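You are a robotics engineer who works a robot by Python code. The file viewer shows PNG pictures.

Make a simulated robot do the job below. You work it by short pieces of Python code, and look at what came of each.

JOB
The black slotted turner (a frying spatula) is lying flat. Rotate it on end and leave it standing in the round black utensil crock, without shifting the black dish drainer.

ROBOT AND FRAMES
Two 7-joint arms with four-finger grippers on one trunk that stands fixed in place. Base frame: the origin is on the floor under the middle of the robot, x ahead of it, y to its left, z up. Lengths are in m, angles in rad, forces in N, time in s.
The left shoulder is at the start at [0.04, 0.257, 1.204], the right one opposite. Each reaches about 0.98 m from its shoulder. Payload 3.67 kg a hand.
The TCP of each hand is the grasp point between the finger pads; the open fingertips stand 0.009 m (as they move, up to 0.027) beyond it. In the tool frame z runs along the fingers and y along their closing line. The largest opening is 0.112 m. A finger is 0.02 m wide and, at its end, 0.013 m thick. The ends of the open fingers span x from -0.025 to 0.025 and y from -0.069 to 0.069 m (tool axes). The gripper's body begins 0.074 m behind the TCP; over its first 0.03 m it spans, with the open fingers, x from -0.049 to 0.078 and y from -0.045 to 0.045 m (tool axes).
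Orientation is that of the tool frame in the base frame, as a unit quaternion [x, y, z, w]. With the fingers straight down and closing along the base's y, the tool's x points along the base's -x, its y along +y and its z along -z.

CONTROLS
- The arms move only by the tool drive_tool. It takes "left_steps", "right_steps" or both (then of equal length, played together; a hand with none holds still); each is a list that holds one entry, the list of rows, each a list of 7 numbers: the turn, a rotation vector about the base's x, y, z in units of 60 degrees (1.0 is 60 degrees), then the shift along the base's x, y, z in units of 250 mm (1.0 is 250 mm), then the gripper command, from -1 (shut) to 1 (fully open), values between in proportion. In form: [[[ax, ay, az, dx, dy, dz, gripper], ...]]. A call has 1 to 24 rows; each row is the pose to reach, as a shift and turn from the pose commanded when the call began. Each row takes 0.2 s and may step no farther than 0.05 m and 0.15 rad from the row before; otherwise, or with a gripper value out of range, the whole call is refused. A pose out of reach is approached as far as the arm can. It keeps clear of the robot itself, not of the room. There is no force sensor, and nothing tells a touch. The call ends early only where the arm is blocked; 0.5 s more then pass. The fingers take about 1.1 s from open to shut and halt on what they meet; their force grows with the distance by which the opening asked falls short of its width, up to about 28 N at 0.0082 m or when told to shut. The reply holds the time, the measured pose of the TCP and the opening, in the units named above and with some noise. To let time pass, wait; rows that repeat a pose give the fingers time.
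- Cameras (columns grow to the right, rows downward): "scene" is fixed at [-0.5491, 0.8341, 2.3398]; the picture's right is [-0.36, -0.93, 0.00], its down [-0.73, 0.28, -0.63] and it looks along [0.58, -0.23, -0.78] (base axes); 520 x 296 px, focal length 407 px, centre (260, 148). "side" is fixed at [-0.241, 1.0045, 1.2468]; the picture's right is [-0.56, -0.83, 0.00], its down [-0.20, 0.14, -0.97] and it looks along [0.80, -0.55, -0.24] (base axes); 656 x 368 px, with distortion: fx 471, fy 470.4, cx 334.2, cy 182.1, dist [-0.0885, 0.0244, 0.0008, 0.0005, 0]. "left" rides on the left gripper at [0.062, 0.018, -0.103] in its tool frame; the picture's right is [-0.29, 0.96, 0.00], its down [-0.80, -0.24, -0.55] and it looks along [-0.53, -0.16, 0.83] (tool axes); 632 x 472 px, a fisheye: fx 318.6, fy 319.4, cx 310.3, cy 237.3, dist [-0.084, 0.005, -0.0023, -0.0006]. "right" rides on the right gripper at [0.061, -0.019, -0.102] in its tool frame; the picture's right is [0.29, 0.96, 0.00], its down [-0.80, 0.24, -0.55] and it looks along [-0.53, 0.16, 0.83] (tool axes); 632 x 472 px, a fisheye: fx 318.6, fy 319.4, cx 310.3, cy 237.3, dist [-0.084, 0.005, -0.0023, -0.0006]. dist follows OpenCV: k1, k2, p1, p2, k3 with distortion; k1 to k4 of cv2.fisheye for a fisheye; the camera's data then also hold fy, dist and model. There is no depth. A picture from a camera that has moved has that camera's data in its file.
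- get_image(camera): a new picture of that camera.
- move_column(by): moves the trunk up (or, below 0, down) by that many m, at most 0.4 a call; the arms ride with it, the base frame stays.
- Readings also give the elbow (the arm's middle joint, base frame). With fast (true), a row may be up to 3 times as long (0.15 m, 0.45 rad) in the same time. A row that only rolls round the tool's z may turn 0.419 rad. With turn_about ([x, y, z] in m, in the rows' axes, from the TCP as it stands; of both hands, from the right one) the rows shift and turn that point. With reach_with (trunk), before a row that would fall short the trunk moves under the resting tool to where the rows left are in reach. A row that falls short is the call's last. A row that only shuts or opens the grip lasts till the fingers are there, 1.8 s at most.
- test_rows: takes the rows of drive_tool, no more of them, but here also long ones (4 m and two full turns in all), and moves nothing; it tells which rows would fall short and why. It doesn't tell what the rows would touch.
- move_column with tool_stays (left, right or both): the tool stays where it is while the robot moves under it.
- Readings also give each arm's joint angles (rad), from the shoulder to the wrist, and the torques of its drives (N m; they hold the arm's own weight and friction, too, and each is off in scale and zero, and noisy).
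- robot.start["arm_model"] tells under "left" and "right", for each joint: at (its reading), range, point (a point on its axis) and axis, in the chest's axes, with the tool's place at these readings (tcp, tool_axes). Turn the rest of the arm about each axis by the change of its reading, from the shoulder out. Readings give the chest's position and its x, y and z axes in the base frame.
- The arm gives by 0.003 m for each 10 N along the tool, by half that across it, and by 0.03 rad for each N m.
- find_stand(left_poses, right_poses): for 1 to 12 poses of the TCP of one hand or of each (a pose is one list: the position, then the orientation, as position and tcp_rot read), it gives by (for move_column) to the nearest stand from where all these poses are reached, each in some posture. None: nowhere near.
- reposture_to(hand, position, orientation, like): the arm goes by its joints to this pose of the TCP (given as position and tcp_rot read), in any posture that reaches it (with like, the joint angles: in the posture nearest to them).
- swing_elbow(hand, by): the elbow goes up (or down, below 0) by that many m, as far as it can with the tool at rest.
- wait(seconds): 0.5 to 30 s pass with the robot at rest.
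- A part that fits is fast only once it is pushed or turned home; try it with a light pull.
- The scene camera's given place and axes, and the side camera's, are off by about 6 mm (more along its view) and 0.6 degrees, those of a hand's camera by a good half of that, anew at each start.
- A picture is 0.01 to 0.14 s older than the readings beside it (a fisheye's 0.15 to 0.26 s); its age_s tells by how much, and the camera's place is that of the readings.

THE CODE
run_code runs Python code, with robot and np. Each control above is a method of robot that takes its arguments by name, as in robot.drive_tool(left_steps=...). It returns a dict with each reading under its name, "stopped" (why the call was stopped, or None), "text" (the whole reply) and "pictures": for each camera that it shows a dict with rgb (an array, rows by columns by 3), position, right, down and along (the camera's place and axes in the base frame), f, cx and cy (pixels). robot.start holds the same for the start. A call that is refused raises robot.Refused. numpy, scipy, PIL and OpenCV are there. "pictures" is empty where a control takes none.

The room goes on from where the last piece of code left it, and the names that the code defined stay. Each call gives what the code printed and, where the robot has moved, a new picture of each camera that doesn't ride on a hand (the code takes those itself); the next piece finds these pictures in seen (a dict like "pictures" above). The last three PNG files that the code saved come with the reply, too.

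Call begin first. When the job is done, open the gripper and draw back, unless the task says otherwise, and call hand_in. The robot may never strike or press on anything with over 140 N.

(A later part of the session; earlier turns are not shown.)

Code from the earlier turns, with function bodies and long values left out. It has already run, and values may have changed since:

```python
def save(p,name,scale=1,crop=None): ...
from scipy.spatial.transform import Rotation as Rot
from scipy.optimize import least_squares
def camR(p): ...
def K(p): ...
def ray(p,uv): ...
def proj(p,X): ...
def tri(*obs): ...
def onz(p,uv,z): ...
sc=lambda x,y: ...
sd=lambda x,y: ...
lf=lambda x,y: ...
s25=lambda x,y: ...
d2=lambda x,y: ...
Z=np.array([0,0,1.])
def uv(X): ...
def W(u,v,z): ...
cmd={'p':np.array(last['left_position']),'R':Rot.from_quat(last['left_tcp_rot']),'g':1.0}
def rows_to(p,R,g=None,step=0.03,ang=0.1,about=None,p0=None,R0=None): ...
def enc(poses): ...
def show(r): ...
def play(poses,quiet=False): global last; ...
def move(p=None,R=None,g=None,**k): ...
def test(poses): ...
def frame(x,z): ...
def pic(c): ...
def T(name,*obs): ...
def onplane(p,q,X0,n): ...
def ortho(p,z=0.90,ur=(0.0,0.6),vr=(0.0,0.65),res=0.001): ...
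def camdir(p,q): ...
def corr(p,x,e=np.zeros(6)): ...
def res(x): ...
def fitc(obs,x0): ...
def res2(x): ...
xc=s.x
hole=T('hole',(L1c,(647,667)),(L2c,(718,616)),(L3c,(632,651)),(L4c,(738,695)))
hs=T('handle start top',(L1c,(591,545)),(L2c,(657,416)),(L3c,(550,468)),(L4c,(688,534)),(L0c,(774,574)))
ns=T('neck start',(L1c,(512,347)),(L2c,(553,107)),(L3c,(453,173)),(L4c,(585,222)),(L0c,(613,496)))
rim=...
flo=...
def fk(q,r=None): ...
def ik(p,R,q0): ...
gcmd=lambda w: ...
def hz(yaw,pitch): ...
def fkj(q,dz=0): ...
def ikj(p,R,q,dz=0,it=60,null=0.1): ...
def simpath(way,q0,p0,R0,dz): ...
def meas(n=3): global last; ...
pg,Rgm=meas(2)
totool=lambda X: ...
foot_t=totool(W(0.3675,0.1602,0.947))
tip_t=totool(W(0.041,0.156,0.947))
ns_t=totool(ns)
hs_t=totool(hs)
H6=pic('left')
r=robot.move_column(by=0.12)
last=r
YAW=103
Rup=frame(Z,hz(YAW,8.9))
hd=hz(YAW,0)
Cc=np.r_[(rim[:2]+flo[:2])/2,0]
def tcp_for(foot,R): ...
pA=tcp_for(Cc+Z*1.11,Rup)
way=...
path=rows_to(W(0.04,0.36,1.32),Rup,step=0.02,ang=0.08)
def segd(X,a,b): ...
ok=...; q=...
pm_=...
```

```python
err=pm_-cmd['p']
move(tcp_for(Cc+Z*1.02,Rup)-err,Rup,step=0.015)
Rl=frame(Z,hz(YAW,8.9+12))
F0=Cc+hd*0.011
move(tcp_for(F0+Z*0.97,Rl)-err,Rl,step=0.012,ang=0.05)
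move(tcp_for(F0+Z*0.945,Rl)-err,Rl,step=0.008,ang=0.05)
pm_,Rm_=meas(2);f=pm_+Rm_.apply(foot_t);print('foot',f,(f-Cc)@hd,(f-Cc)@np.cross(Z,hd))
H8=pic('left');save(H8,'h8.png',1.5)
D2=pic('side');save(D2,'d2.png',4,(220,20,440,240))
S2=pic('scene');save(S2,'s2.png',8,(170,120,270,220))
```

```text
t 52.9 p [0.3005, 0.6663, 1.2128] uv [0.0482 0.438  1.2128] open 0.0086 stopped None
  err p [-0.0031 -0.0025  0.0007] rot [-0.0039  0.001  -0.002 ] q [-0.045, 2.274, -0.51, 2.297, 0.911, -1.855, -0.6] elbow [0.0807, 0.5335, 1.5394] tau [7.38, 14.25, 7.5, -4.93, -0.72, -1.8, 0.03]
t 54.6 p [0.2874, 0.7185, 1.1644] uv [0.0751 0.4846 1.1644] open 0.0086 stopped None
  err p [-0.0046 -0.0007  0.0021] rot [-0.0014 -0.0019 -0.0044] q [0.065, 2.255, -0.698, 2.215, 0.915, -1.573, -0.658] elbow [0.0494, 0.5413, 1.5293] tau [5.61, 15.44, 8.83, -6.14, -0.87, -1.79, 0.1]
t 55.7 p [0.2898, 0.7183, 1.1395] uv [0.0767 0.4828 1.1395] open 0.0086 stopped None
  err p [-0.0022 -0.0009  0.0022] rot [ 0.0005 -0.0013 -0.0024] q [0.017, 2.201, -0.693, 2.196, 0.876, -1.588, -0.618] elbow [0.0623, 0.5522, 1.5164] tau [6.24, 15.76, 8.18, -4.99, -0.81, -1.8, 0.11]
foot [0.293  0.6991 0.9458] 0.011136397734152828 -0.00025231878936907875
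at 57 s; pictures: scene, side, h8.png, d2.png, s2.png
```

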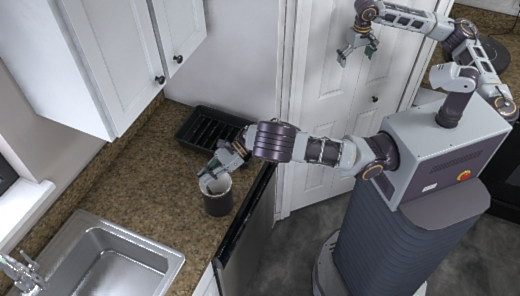

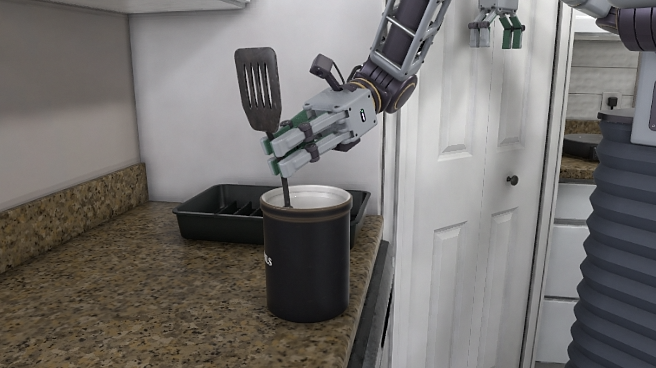

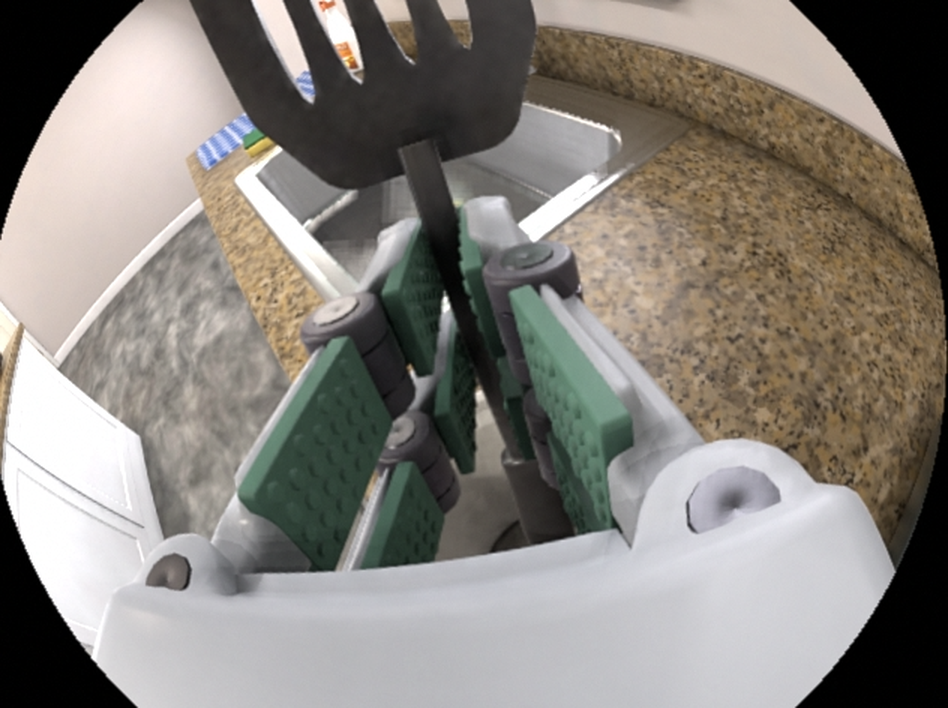

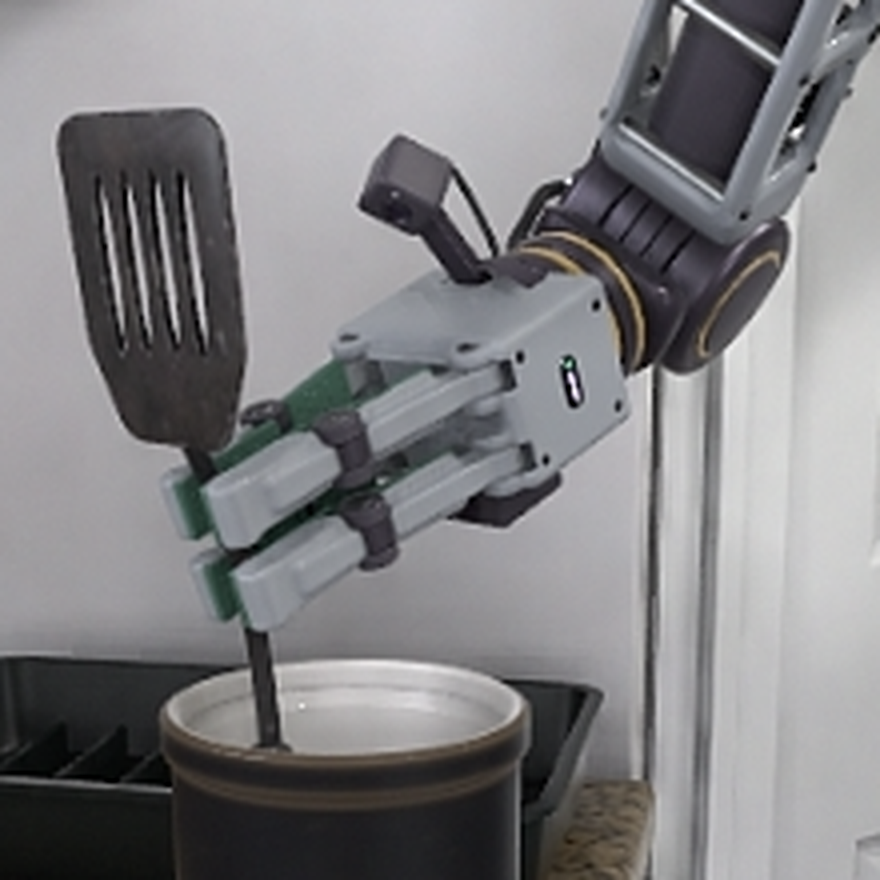

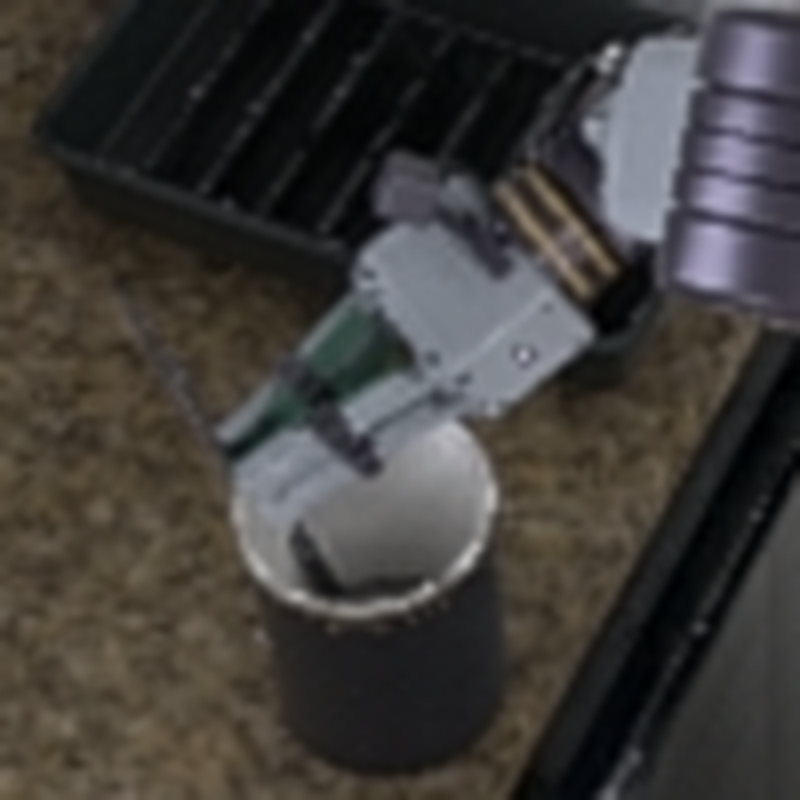

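```python
err=pm_-cmd['p']
Rl=frame(Z,hz(YAW,8.9+14))
move(tcp_for(F0+Z*0.934,Rl)-err,Rl,step=0.004,ang=0.02)
def sample(n=3):
    global last
    A=[];ps=[];Rs=[]
    for i in range(n):
        last=robot.wait(seconds=0.5);A.append(last['left_joint torques']);ps.append(last['left_position']);Rs.append(last['left_tcp_rot'])
    p=np.mean(ps,0);R=Rot.from_quat(Rs).mean()
    return np.mean(A,0),p,R
t0,p,R=sample();print(t0,p+R.apply(foot_t))
for i in range(11):
    play([(cmd['p']-Z*0.002,cmd['R'],-1)],quiet=True)
    t,p,R=sample();f=p+R.apply(foot_t)
    print(i,(t-t0).round(2),'foot',f,'dz',round(p[2]-cmd['p'][2],4),(R*cmd['R'].inv()).as_rotvec(),last['left_opening'])
    if abs(t[5]-t0[5])>0.3: print('touch');break
H9=pic('left');save(H9,'h9.png',1.5)
D2=pic('side');save(D2,'d2.png',4,(220,20,440,240))
```

```text
t 57.7 p [0.2863, 0.725, 1.1274] uv [0.0789 0.4901 1.1274] open 0.0086 stopped None
  err p [-0.004  -0.0005  0.0027] rot [ 0.001  -0.0037 -0.0032] q [0.026, 2.189, -0.719, 2.178, 0.876, -1.543, -0.621] elbow [0.0605, 0.554, 1.5148] tau [5.81, 16.37, 8.3, -5.3, -0.87, -1.69, 0.07]
[ 6.31   16.1633  8.41   -5.3633 -0.78   -1.73    0.0533] [0.2919 0.6996 0.9345]
0 [-0.27 -0.17 -0.15  0.1  -0.   -0.03  0.01] foot [0.2926 0.699  0.9316] dz 0.0019 [-0.0023 -0.0025 -0.0005] 0.0086
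1 [-0.2   0.    0.    0.11 -0.01  0.    0.  ] foot [0.2924 0.6988 0.9294] dz 0.0017 [-0.0023 -0.0025 -0.0005] 0.0086
2 [-0.13  0.24 -0.01  0.28  0.   -0.02  0.  ] foot [0.2939 0.6983 0.9265] dz 0.0008 [-0.0023 -0.0025 -0.0005] 0.0086
3 [-0.09  0.03  0.06  0.25  0.   -0.02  0.01] foot [0.2923 0.6989 0.9249] dz 0.0012 [-0.0023 -0.0025 -0.0005] 0.0086
4 [-0.07  0.28  0.06  0.31  0.03 -0.04  0.01] foot [0.2922 0.6979 0.9241] dz 0.0023 [-0.0023 -0.0025 -0.0005] 0.0086
5 [-0.11  0.2   0.06  0.42  0.   -0.02  0.02] foot [0.2925 0.6991 0.9211] dz 0.0014 [-0.001  -0.0035 -0.0013] 0.0086
6 [-0.43 -0.71 -0.4   0.95  0.22  0.36  0.02] foot [0.2935 0.6979 0.9206] dz 0.0029 [-0.002  -0.0027 -0.    ] 0.0086
touch
at 74 s; pictures: scene, side, h9.png, d2.png
```

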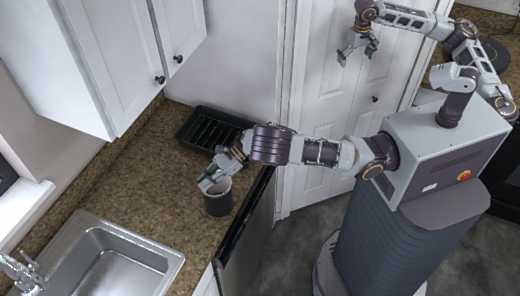

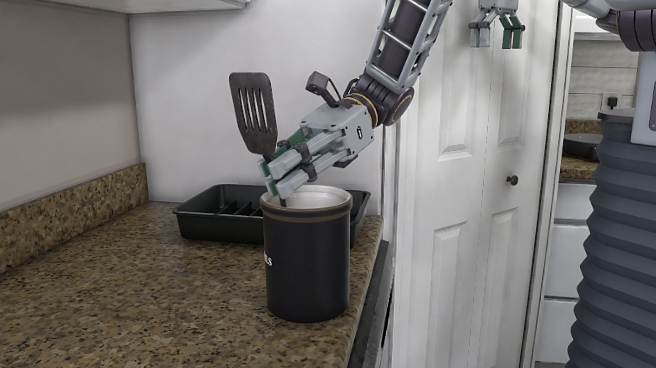

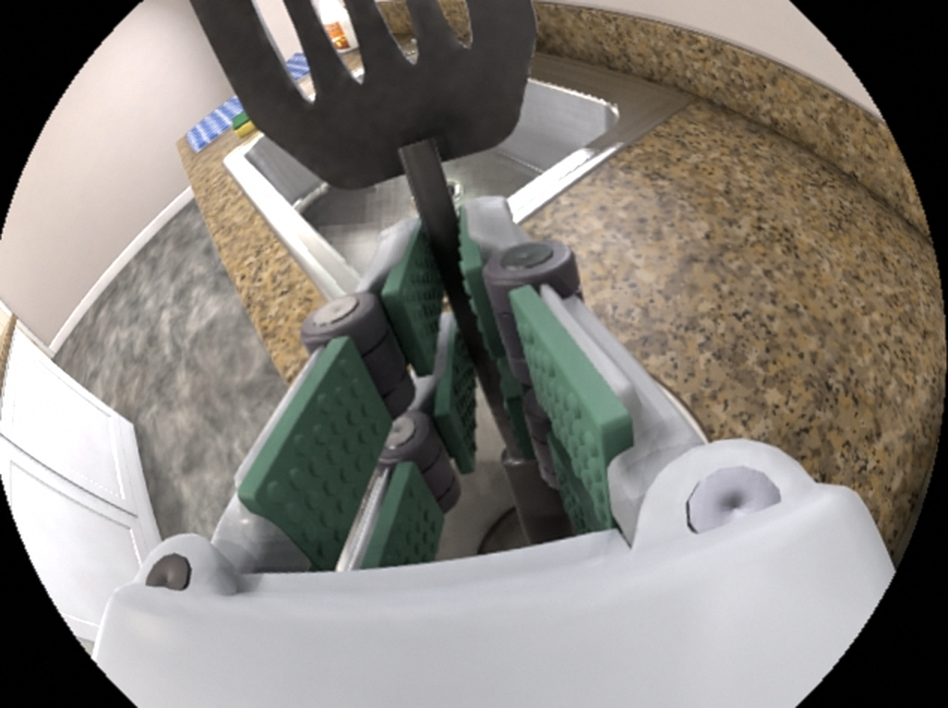

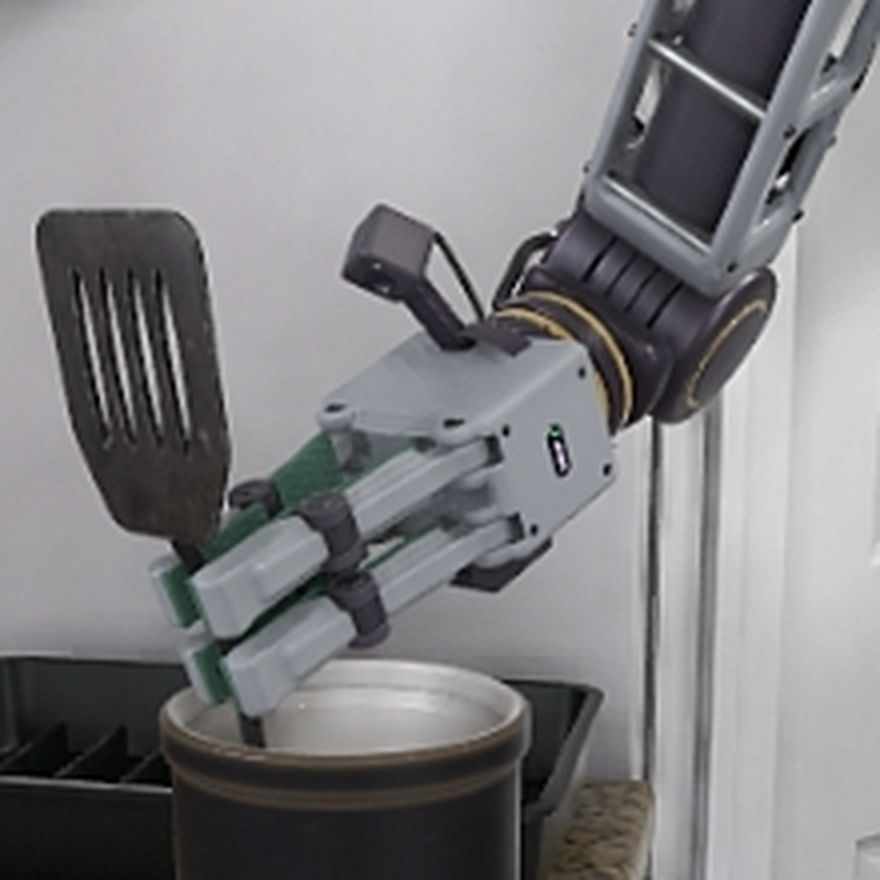

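```python
play([(cmd['p'],cmd['R'],gcmd(w)) for w in (0.004,0.008,0.012,0.012,0.012,0.016,0.016,0.02,0.024,0.03,0.036,0.04)])
t,p,R=sample(3);print(t-t0)
H10=pic('left');save(H10,'h10.png',1.5)
D2=pic('side');save(D2,'d2.png',4,(200,20,420,240))
S2=pic('scene');save(S2,'s2.png',8,(170,120,270,220))
```

```text
t 76.5 p [0.2886, 0.7238, 1.1133] uv [0.0797 0.4876 1.1133] open 0.0396 stopped None
  err p [-0.0017 -0.0017  0.0026] rot [-0.0028  0.0014 -0.0013] q [-0.002, 2.154, -0.71, 2.164, 0.855, -1.555, -0.607] elbow [0.0663, 0.5589, 1.5027] tau [6.49, 16.22, 7.92, -4.34, -0.77, -1.62, 0.08]
[-0.3733 -0.15   -0.18    0.6367  0.1033  0.13    0.0033]
at 78 s; pictures: scene, side, h10.png, d2.png, s2.png
```

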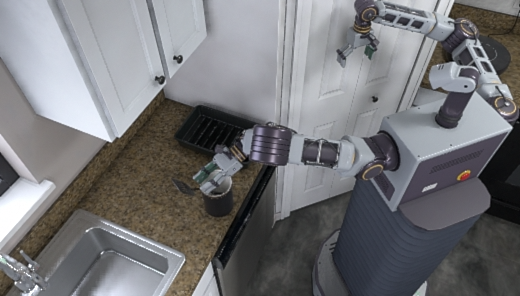

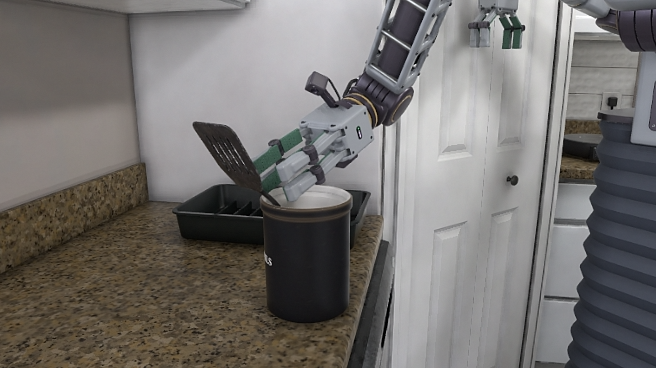

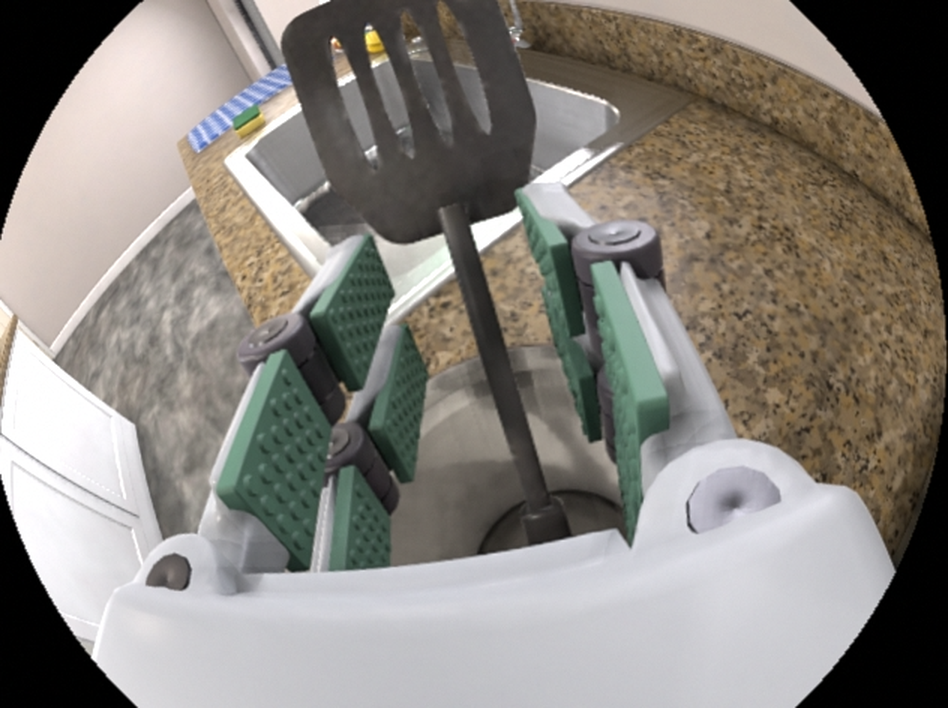

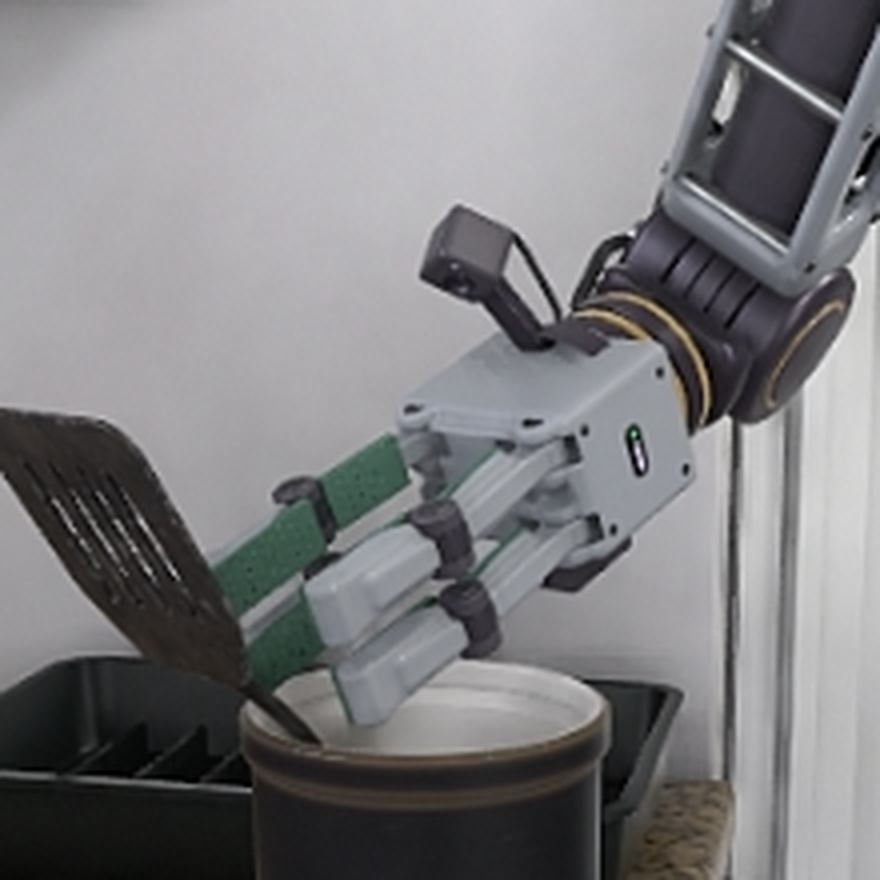

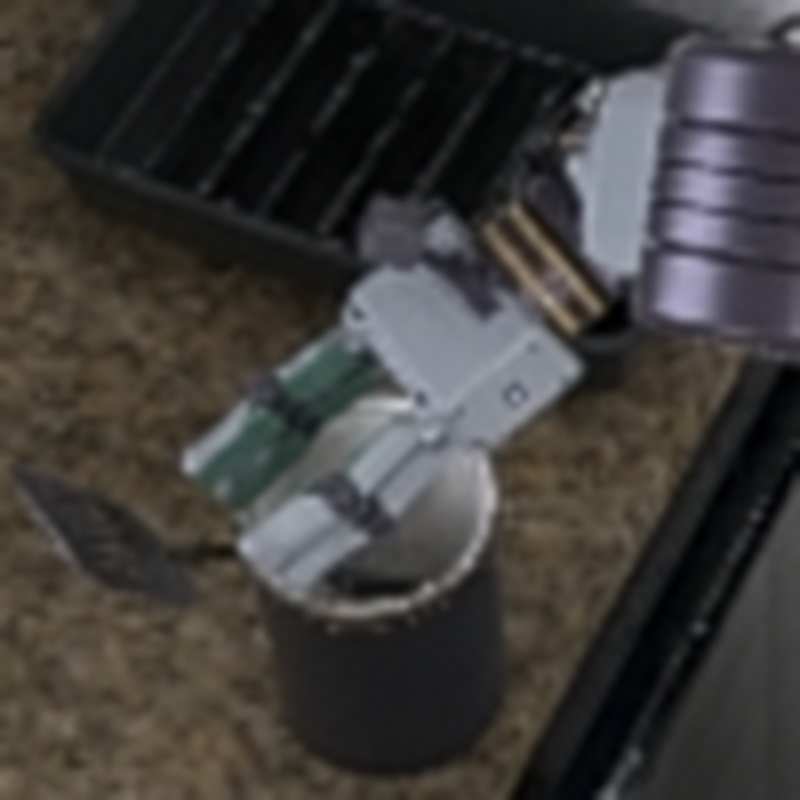

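```python
zl=Rl.as_matrix()[:,2]
p_rel=cmd['p'].copy()
move(cmd['p']-zl*0.03+Z*0.02,step=0.01)
R6=frame(Z,hz(YAW,50))
tgt=Cc+Z*1.17-hd*0.0
test(rows_to(tgt,R6))
move(tgt,R6,step=0.02,ang=0.08)
move(g=1.0)
robot.wait(seconds=1)
H11=pic('left');save(H11,'h11.png',2)
D3=pic('side');save(D3,'d3.png',4,(170,70,390,330))
S3=pic('scene');save(S3,'s3.png',8,(160,130,260,220))
```

```text
t 79.5 p [0.2935, 0.6988, 1.1443] uv [0.0658 0.4662 1.1443] open 0.0401 stopped None
  err p [-0.003   0.0002  0.0019] rot [-0.0015  0.0004 -0.0021] q [0.044, 2.199, -0.66, 2.229, 0.922, -1.614, -0.634] elbow [0.0563, 0.5527, 1.5163] tau [5.26, 14.57, 8.42, -5.3, -0.74, -1.58, 0.06]
every row is in reach
t 81.2 p [0.2927, 0.6872, 1.1717] uv [0.0572 0.4585 1.1717] open 0.0392 stopped None
  err p [-0.0026 -0.001   0.0017] rot [-0.0005 -0.0009 -0.0009] q [0.41, 2.33, -0.791, 2.192, 1.36, -1.302, -1.023] elbow [-0.0292, 0.5292, 1.5387] tau [3.2, 13.51, 10.68, -7.53, -0.76, -0.87, 0.14]
t 82.1 p [0.2925, 0.6869, 1.1718] uv [0.0568 0.4584 1.1718] open 0.1119 stopped None
  err p [-0.0028 -0.0013  0.0018] rot [-0.004   0.0019 -0.0013] q [0.41, 2.33, -0.791, 2.19, 1.363, -1.302, -1.026] elbow [-0.0292, 0.5292, 1.5387] tau [3.73, 14.31, 10.13, -6.93, -0.7, -0.72, 0.07]
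at 83 s; pictures: scene, side, h11.png, d3.png, s3.png
```

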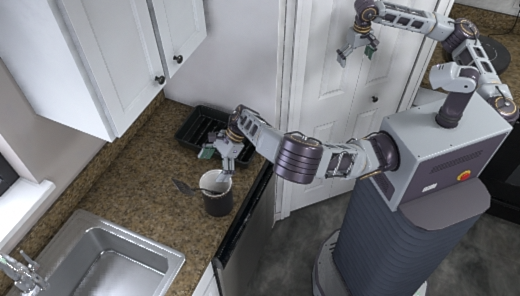

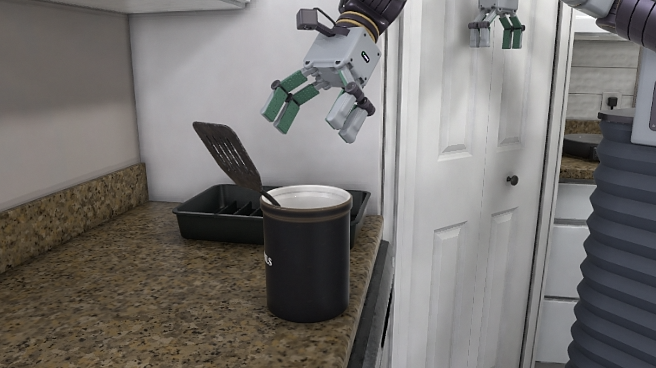

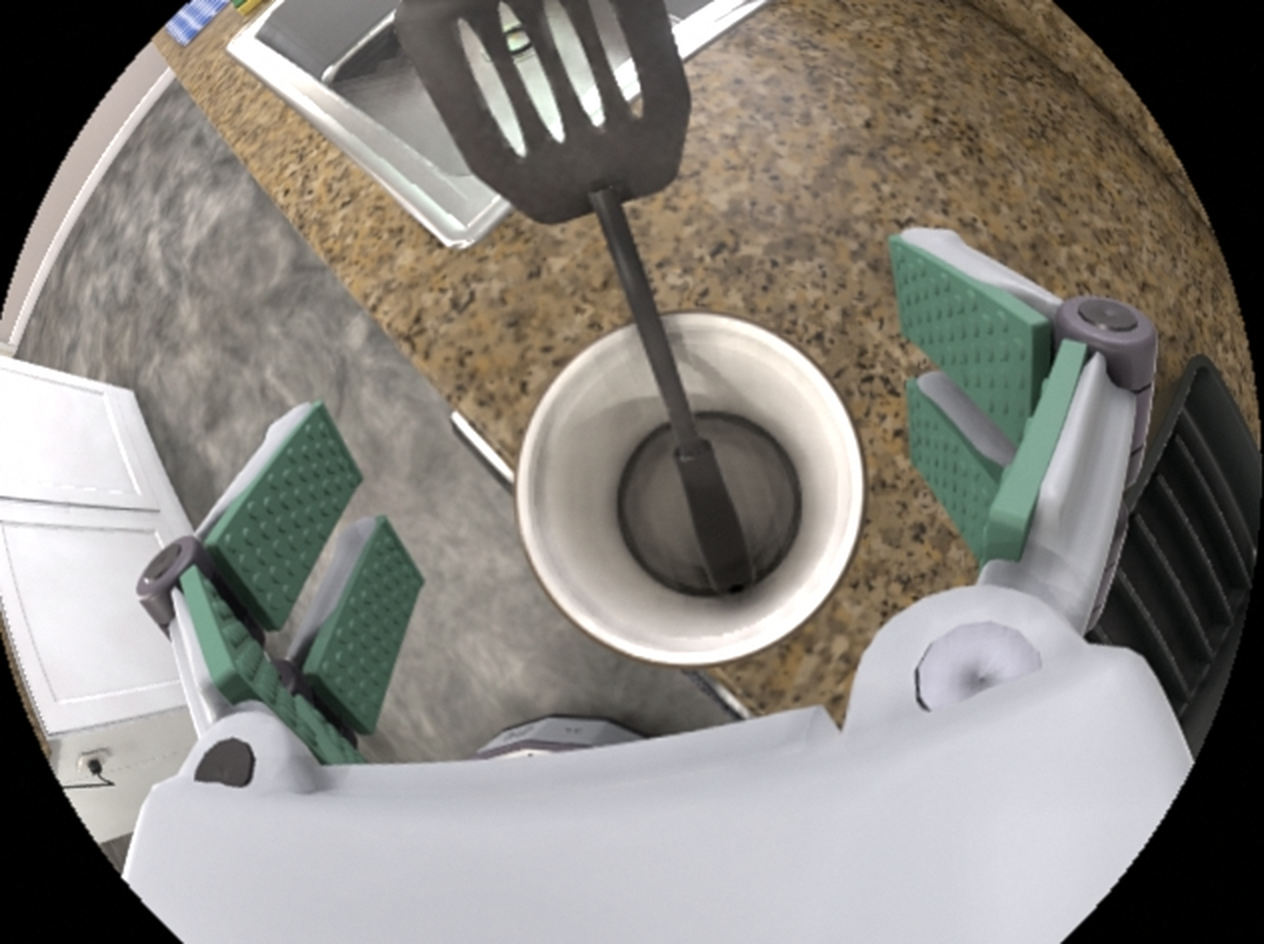

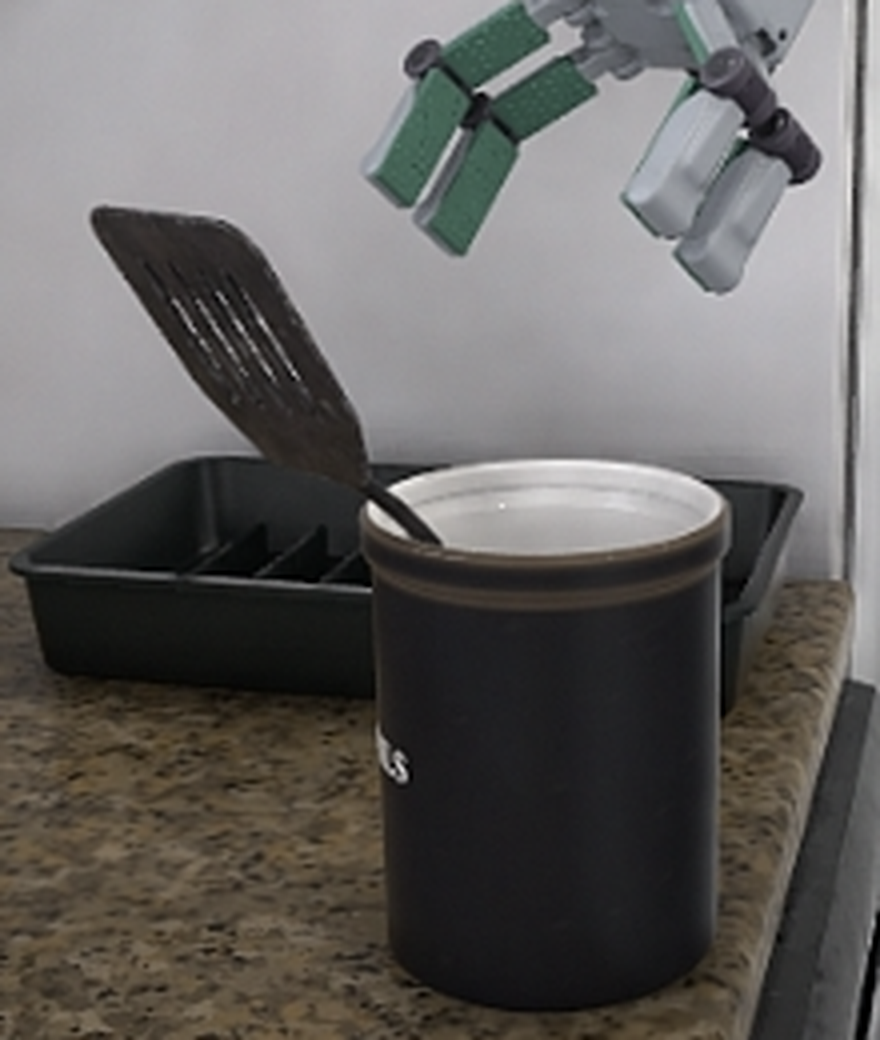

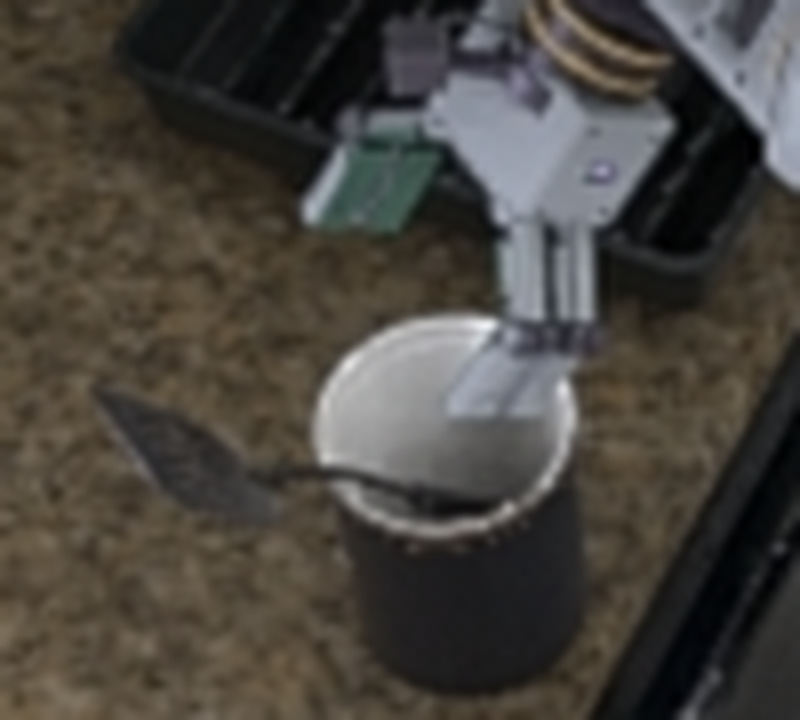

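```python
H10c=corr(H10,xc);H11c=corr(H11,xc)
l15=lambda x,y:(x/1.5-1/6,y/1.5-1/6)
ns2,e=tri((H10c,l15(452,207)),(H11c,lf(603,192)));print('neck start',ns2,e,(ns2-Cc)@hd,(ns2-Cc)@np.cross(Z,hd))
hs2,e=tri((H10c,l15(542,517)),(H11c,lf(693,457)));print('handle start',hs2,e,(hs2-Cc)@hd,(hs2-Cc)@np.cross(Z,hd))
se,e=tri((H10c,l15(381,166)),(H11c,lf(522,156)));print('slot',se,e)
ft=onz(H11c,lf(737,589),0.932);print('hole',ft,(ft-Cc)@hd,(ft-Cc)@np.cross(Z,hd))
d=ns2-ft;print(np.linalg.norm(d),np.degrees(np.arccos(d[2]/np.linalg.norm(d))))
d=ns2-hs2;print(np.linalg.norm(d),np.degrees(np.arccos(d[2]/np.linalg.norm(d))))
nn=np.cross(Z,hd)
tp=onplane(D3,(170+160/4,70+208/4),ns2,nn);print('tip',tp);d=tp-ft;print(np.linalg.norm(d),np.degrees(np.arccos(d[2]/np.linalg.norm(d))))
for q in [(515,490),(690,311),(866,490),(695,666)]: print(np.linalg.norm(onz(H11c,lf(*q),rim[2])[:2]-rim[:2]))
robot.wait(seconds=10)
H12=pic('left');save(H12,'h12.png',4,(230,60,450,350))
```

```text
neck start [0.2739 0.779  1.1067] [0.0006, 0.0006] 0.09333988452145957 0.00042284217505951787
handle start [0.2929 0.7035 1.0144] [0.0004, 0.0004] 0.015458966833733176 -0.0010996669507093329
slot [0.2517 0.7883 1.1222] [0.0014, 0.0014]
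hole [0.3105 0.6401 0.932 ] -0.05031199055438864 -0.004012030583417178
0.22623754081219316 39.43948599859726
0.12076939302319688 40.16538969145713
tip [0.2627 0.8274 1.1857]
0.31901514137675624 37.31430355561655
0.061991545498135944
0.06065001713847837
0.06007248687483779
0.061889394125827585
at 93 s; pictures: scene, side, h12.png
```

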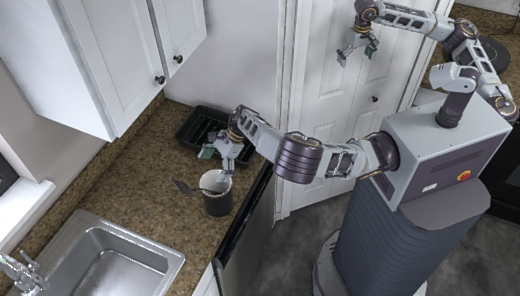

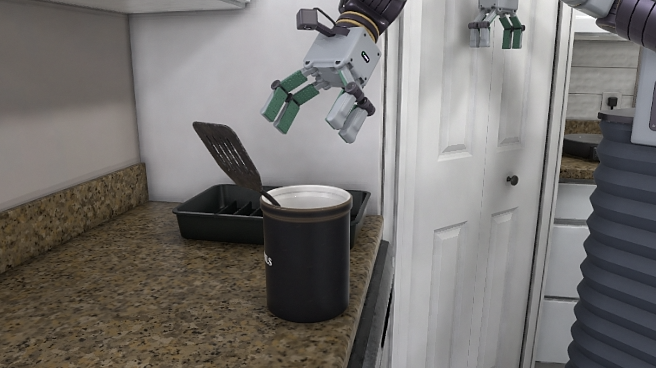

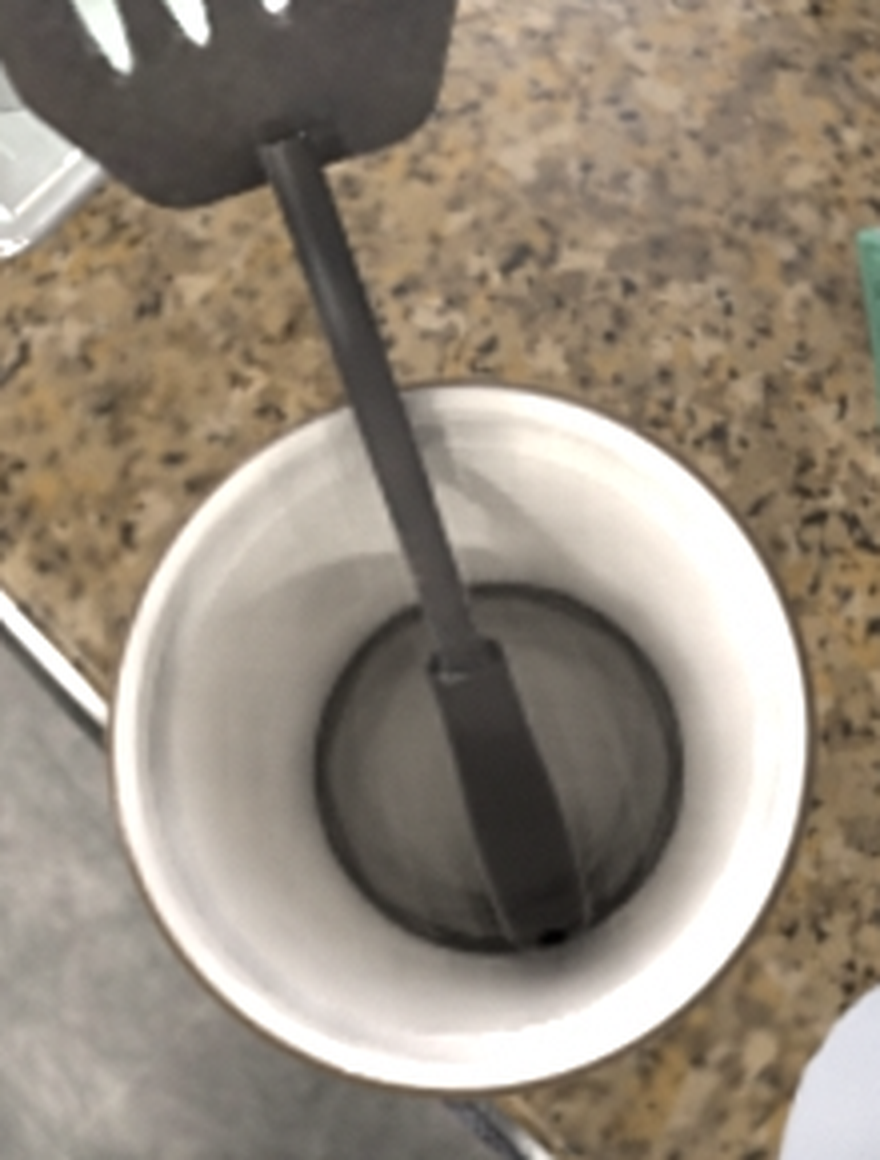

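```python
# turner model in its lying (world) pose
mp={'ns':ns,'hs':hs,'hole':hole}
mp['s1e']=T('s1e',(L1c,(452,320)),(L2c,(475,78)),(L3c,(392,142)),(L4c,(503,184)))
mp['s4e']=T('s4e',(L1c,(530,292)),(L2c,(586,38)),(L3c,(470,104)),(L4c,(624,142)))
mp['s1s']=T('s1s',(L1c,(411,225)),(L3c,(347,30)),(L4c,(447,37)))
ob=[(H10c,'ns',l15(452,207)),(H10c,'hs',l15(542,517)),(H10c,'s1e',l15(381,168)),(H10c,'s4e',l15(488,133)),(H10c,'s1s',l15(333,37)),
    (H11c,'ns',lf(603,192)),(H11c,'hs',lf(693,457)),(H11c,'s1e',lf(522,156)),(H11c,'s4e',lf(640,118)),(H11c,'s1s',lf(459,15)),(H11c,'hole',lf(737,589))]
Rs=frame(Z,hz(YAW,44));x0=np.r_[ns2-Rs.apply(ns_t),Rs.as_rotvec()]
def rr(x):
    R=Rot.from_rotvec(x[3:]);return np.concatenate([proj(c,x[:3]+R.apply(totool(mp[k])))[0]-q for c,k,q in ob])
s=least_squares(rr,x0,loss='soft_l1');print(s.fun.round(1))
pS,RS=s.x[:3],Rot.from_rotvec(s.x[3:])   # where the old grip's tool frame would be now
ftS=pS+RS.apply(foot_t);tpS=pS+RS.apply(tip_t);d=tpS-ftS
print('foot',ftS,(ftS-Cc)@hd,(ftS-Cc)@nn,'tip',tpS,'lean',np.degrees(np.arccos(d[2]/np.linalg.norm(d))),'y axis',RS.as_matrix()[:,1])
for q in [(370,212),(390,270),(410,310),(522,158),(545,215),(567,285)]: print(uv(onz(L1c,lf(*q),0.9445)))
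bc_t=totool(W(0.081,0.1565,0.9442));print(bc_t)
Rb=RS   # same tool attitude as before: blade runs 9..12 deg to the fingertip edge
Rb=RS*Rot.from_rotvec([0,np.radians(8),0]);print('axis in new tool',Rb.inv().apply(d/np.linalg.norm(d)))
B=pS+RS.apply(bc_t);zb=Rb.as_matrix()[:,2];pB=B-zb*0.004;print(B,pB)
test([(pB-zb*0.05,Rb,1),(pB,Rb,1),(Cc+hd*0.06+Z*1.215,frame(Z,hz(YAW,6.5)),1),(Cc-hd*0.0+Z*1.23,frame(Z,hz(YAW,6.5)),1)])
```

```text
s1e [0.1117 0.1359 0.9417] [0.0008, 0.0005, 0.0006, 0.0009]
s4e [0.111  0.1753 0.9418] [0.0006, 0.0001, 0.0004, 0.0003]
s1s [0.0586 0.1366 0.9465] [0.0011, 0.0009, 0.0007]
[ 0.2  0.7 -0.4 -0.4 -5.   0.5 -1.  -1.6 -0.2  0.3  1.9 -0.3  1.  -0.3
 -0.  -0.7  0.9 -0.2  2.3  1.5 -0.6  0.5]
foot [0.31   0.6395 0.9211] -0.050695134592017396 -0.0033985293929111146 tip [0.2611 0.8291 1.1825] lean 36.831051010519055 y axis [0.9788 0.1994 0.0468]
[0.0456 0.1192 0.9445]
[0.076  0.1176 0.9445]
[0.0981 0.119  0.9445]
[0.0493 0.193  0.9445]
[0.0777 0.1941 0.9445]
[0.1118 0.1929 0.9445]
[0.0956 0.0009 0.0098]
axis in new tool [ 0.9999  0.0066 -0.0155]
[0.2667 0.8081 1.1488] [0.2672 0.8049 1.1512]
every row is in reach
at 93 s; pictures: scene, side
```

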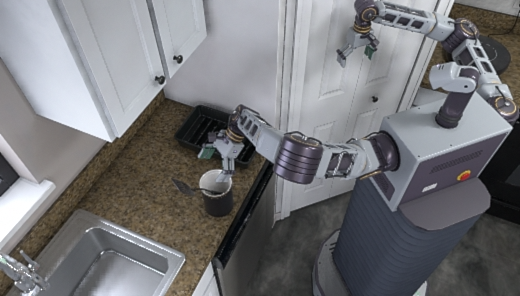

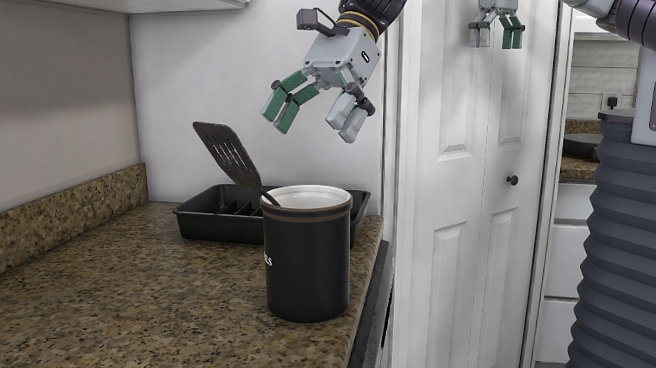

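```python
err=np.array([-0.0026,-0.001,0.0018])
move(pB-zb*0.045-err,Rb,step=0.015,ang=0.06)
pm_,Rm_=meas(2);print(pm_-cmd['p'])
H13=pic('left');H13c=corr(H13,xc);save(H13,'h13.png',2)
for k in mp: print(k,proj(H13c,pS+RS.apply(totool(mp[k])))[0]*2+.5)
```

```text
t 94.8 p [0.2745, 0.7694, 1.1793] uv [0.1013 0.5301 1.1793] open 0.1119 stopped None
  err p [-0.0012 -0.0014  0.0024] rot [-0.0056  0.0013 -0.0006] q [0.358, 2.356, -0.909, 2.122, 1.1, -1.21, -0.953] elbow [-0.0205, 0.5253, 1.5439] tau [3.71, 15.65, 9.65, -7.3, -0.87, -1.03, 0.1]
[-0.0014 -0.0013  0.0023]
ns [675.0367 501.7455]
hs [741.4293 735.5428]
hole [766.0488 824.4154]
s1e [580.6334 457.0805]
s4e [721.2153 421.0161]
s1s [514.6706 283.9443]
at 96 s; pictures: scene, side, h13.png
```

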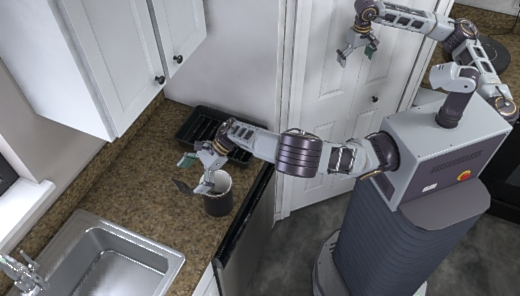

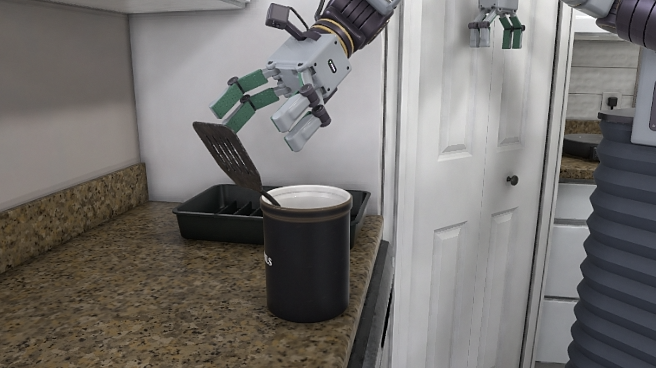

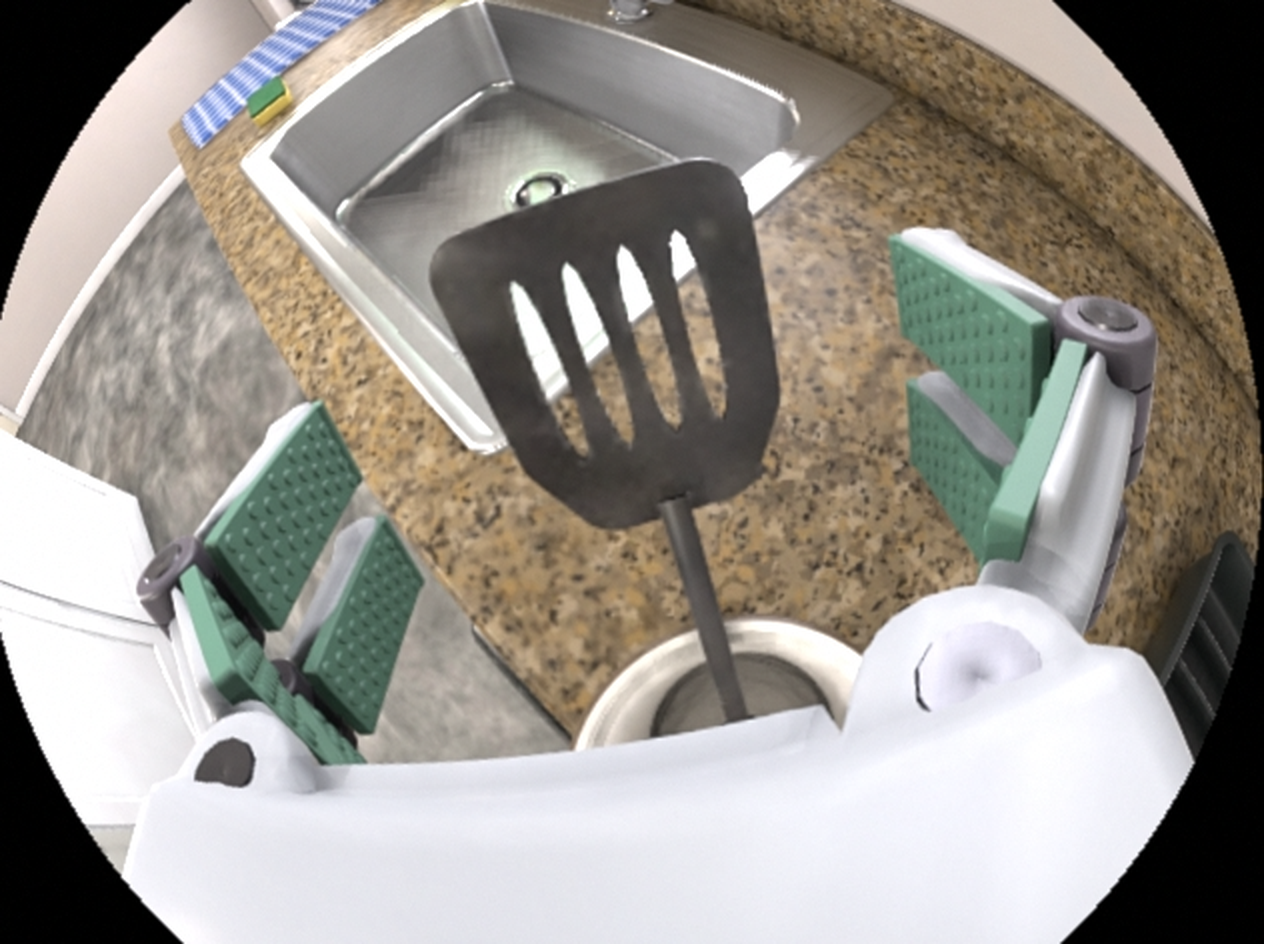

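```python
err=pm_-cmd['p']
move(pB-err,Rb,step=0.01)
play([(cmd['p'],cmd['R'],gcmd(w)) for w in (0.1,0.092,0.086,0.081,0.078,0.075,0.072,0.069,0.069)])
t0,pg2,Rg2=sample(3);show(last)
H14=pic('left');H14c=corr(H14,xc);save(H14,'h14.png',2)
for k in mp: print(k,proj(H14c,pS+RS.apply(totool(mp[k])))[0]*2+.5)
D3=pic('side');save(D3,'d3.png',4,(170,40,390,260))
```

```text
t 97.3 p [0.2661, 0.8053, 1.1492] uv [0.1202 0.5618 1.1492] open 0.1119 stopped None
  err p [-0.0025 -0.001   0.0003] rot [-0.0052  0.0032  0.0021] q [0.332, 2.302, -0.981, 2.035, 1.038, -1.136, -0.946] elbow [-0.0125, 0.5331, 1.5391] tau [3.59, 17.01, 9.79, -7.33, -0.75, -0.94, 0.09]
t 100.1 p [0.2667, 0.8061, 1.1512] uv [0.1212 0.5619 1.1512] open 0.0763 stopped None
  err p [-0.0019 -0.0002  0.0023] rot [-0.0036 -0.0004  0.0002] q [0.333, 2.3, -0.981, 2.035, 1.037, -1.134, -0.941] elbow [-0.0125, 0.5331, 1.5391] tau [3.23, 16.95, 9.17, -8.03, -0.92, -0.93, 0.1]
t 101.6 p [0.2667, 0.8062, 1.1512] uv [0.1213 0.562  1.1512] open 0.0763 stopped None
  err p [-0.0019 -0.0001  0.0023] rot [-0.0053 -0.0025  0.0007] q [0.333, 2.3, -0.981, 2.037, 1.037, -1.134, -0.941] elbow [-0.0125, 0.5331, 1.5391] tau [3.57, 16.96, 9.2, -8.18, -0.76, -0.95, -0.03]
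ns [692.9594 623.5472]
hs [754.5277 834.0528]
hole [773.6799 896.0214]
s1e [575.5587 575.46  ]
s4e [756.3273 534.5194]
s1s [481.412  366.5427]
at 102 s; pictures: scene, side, h14.png, d3.png
```

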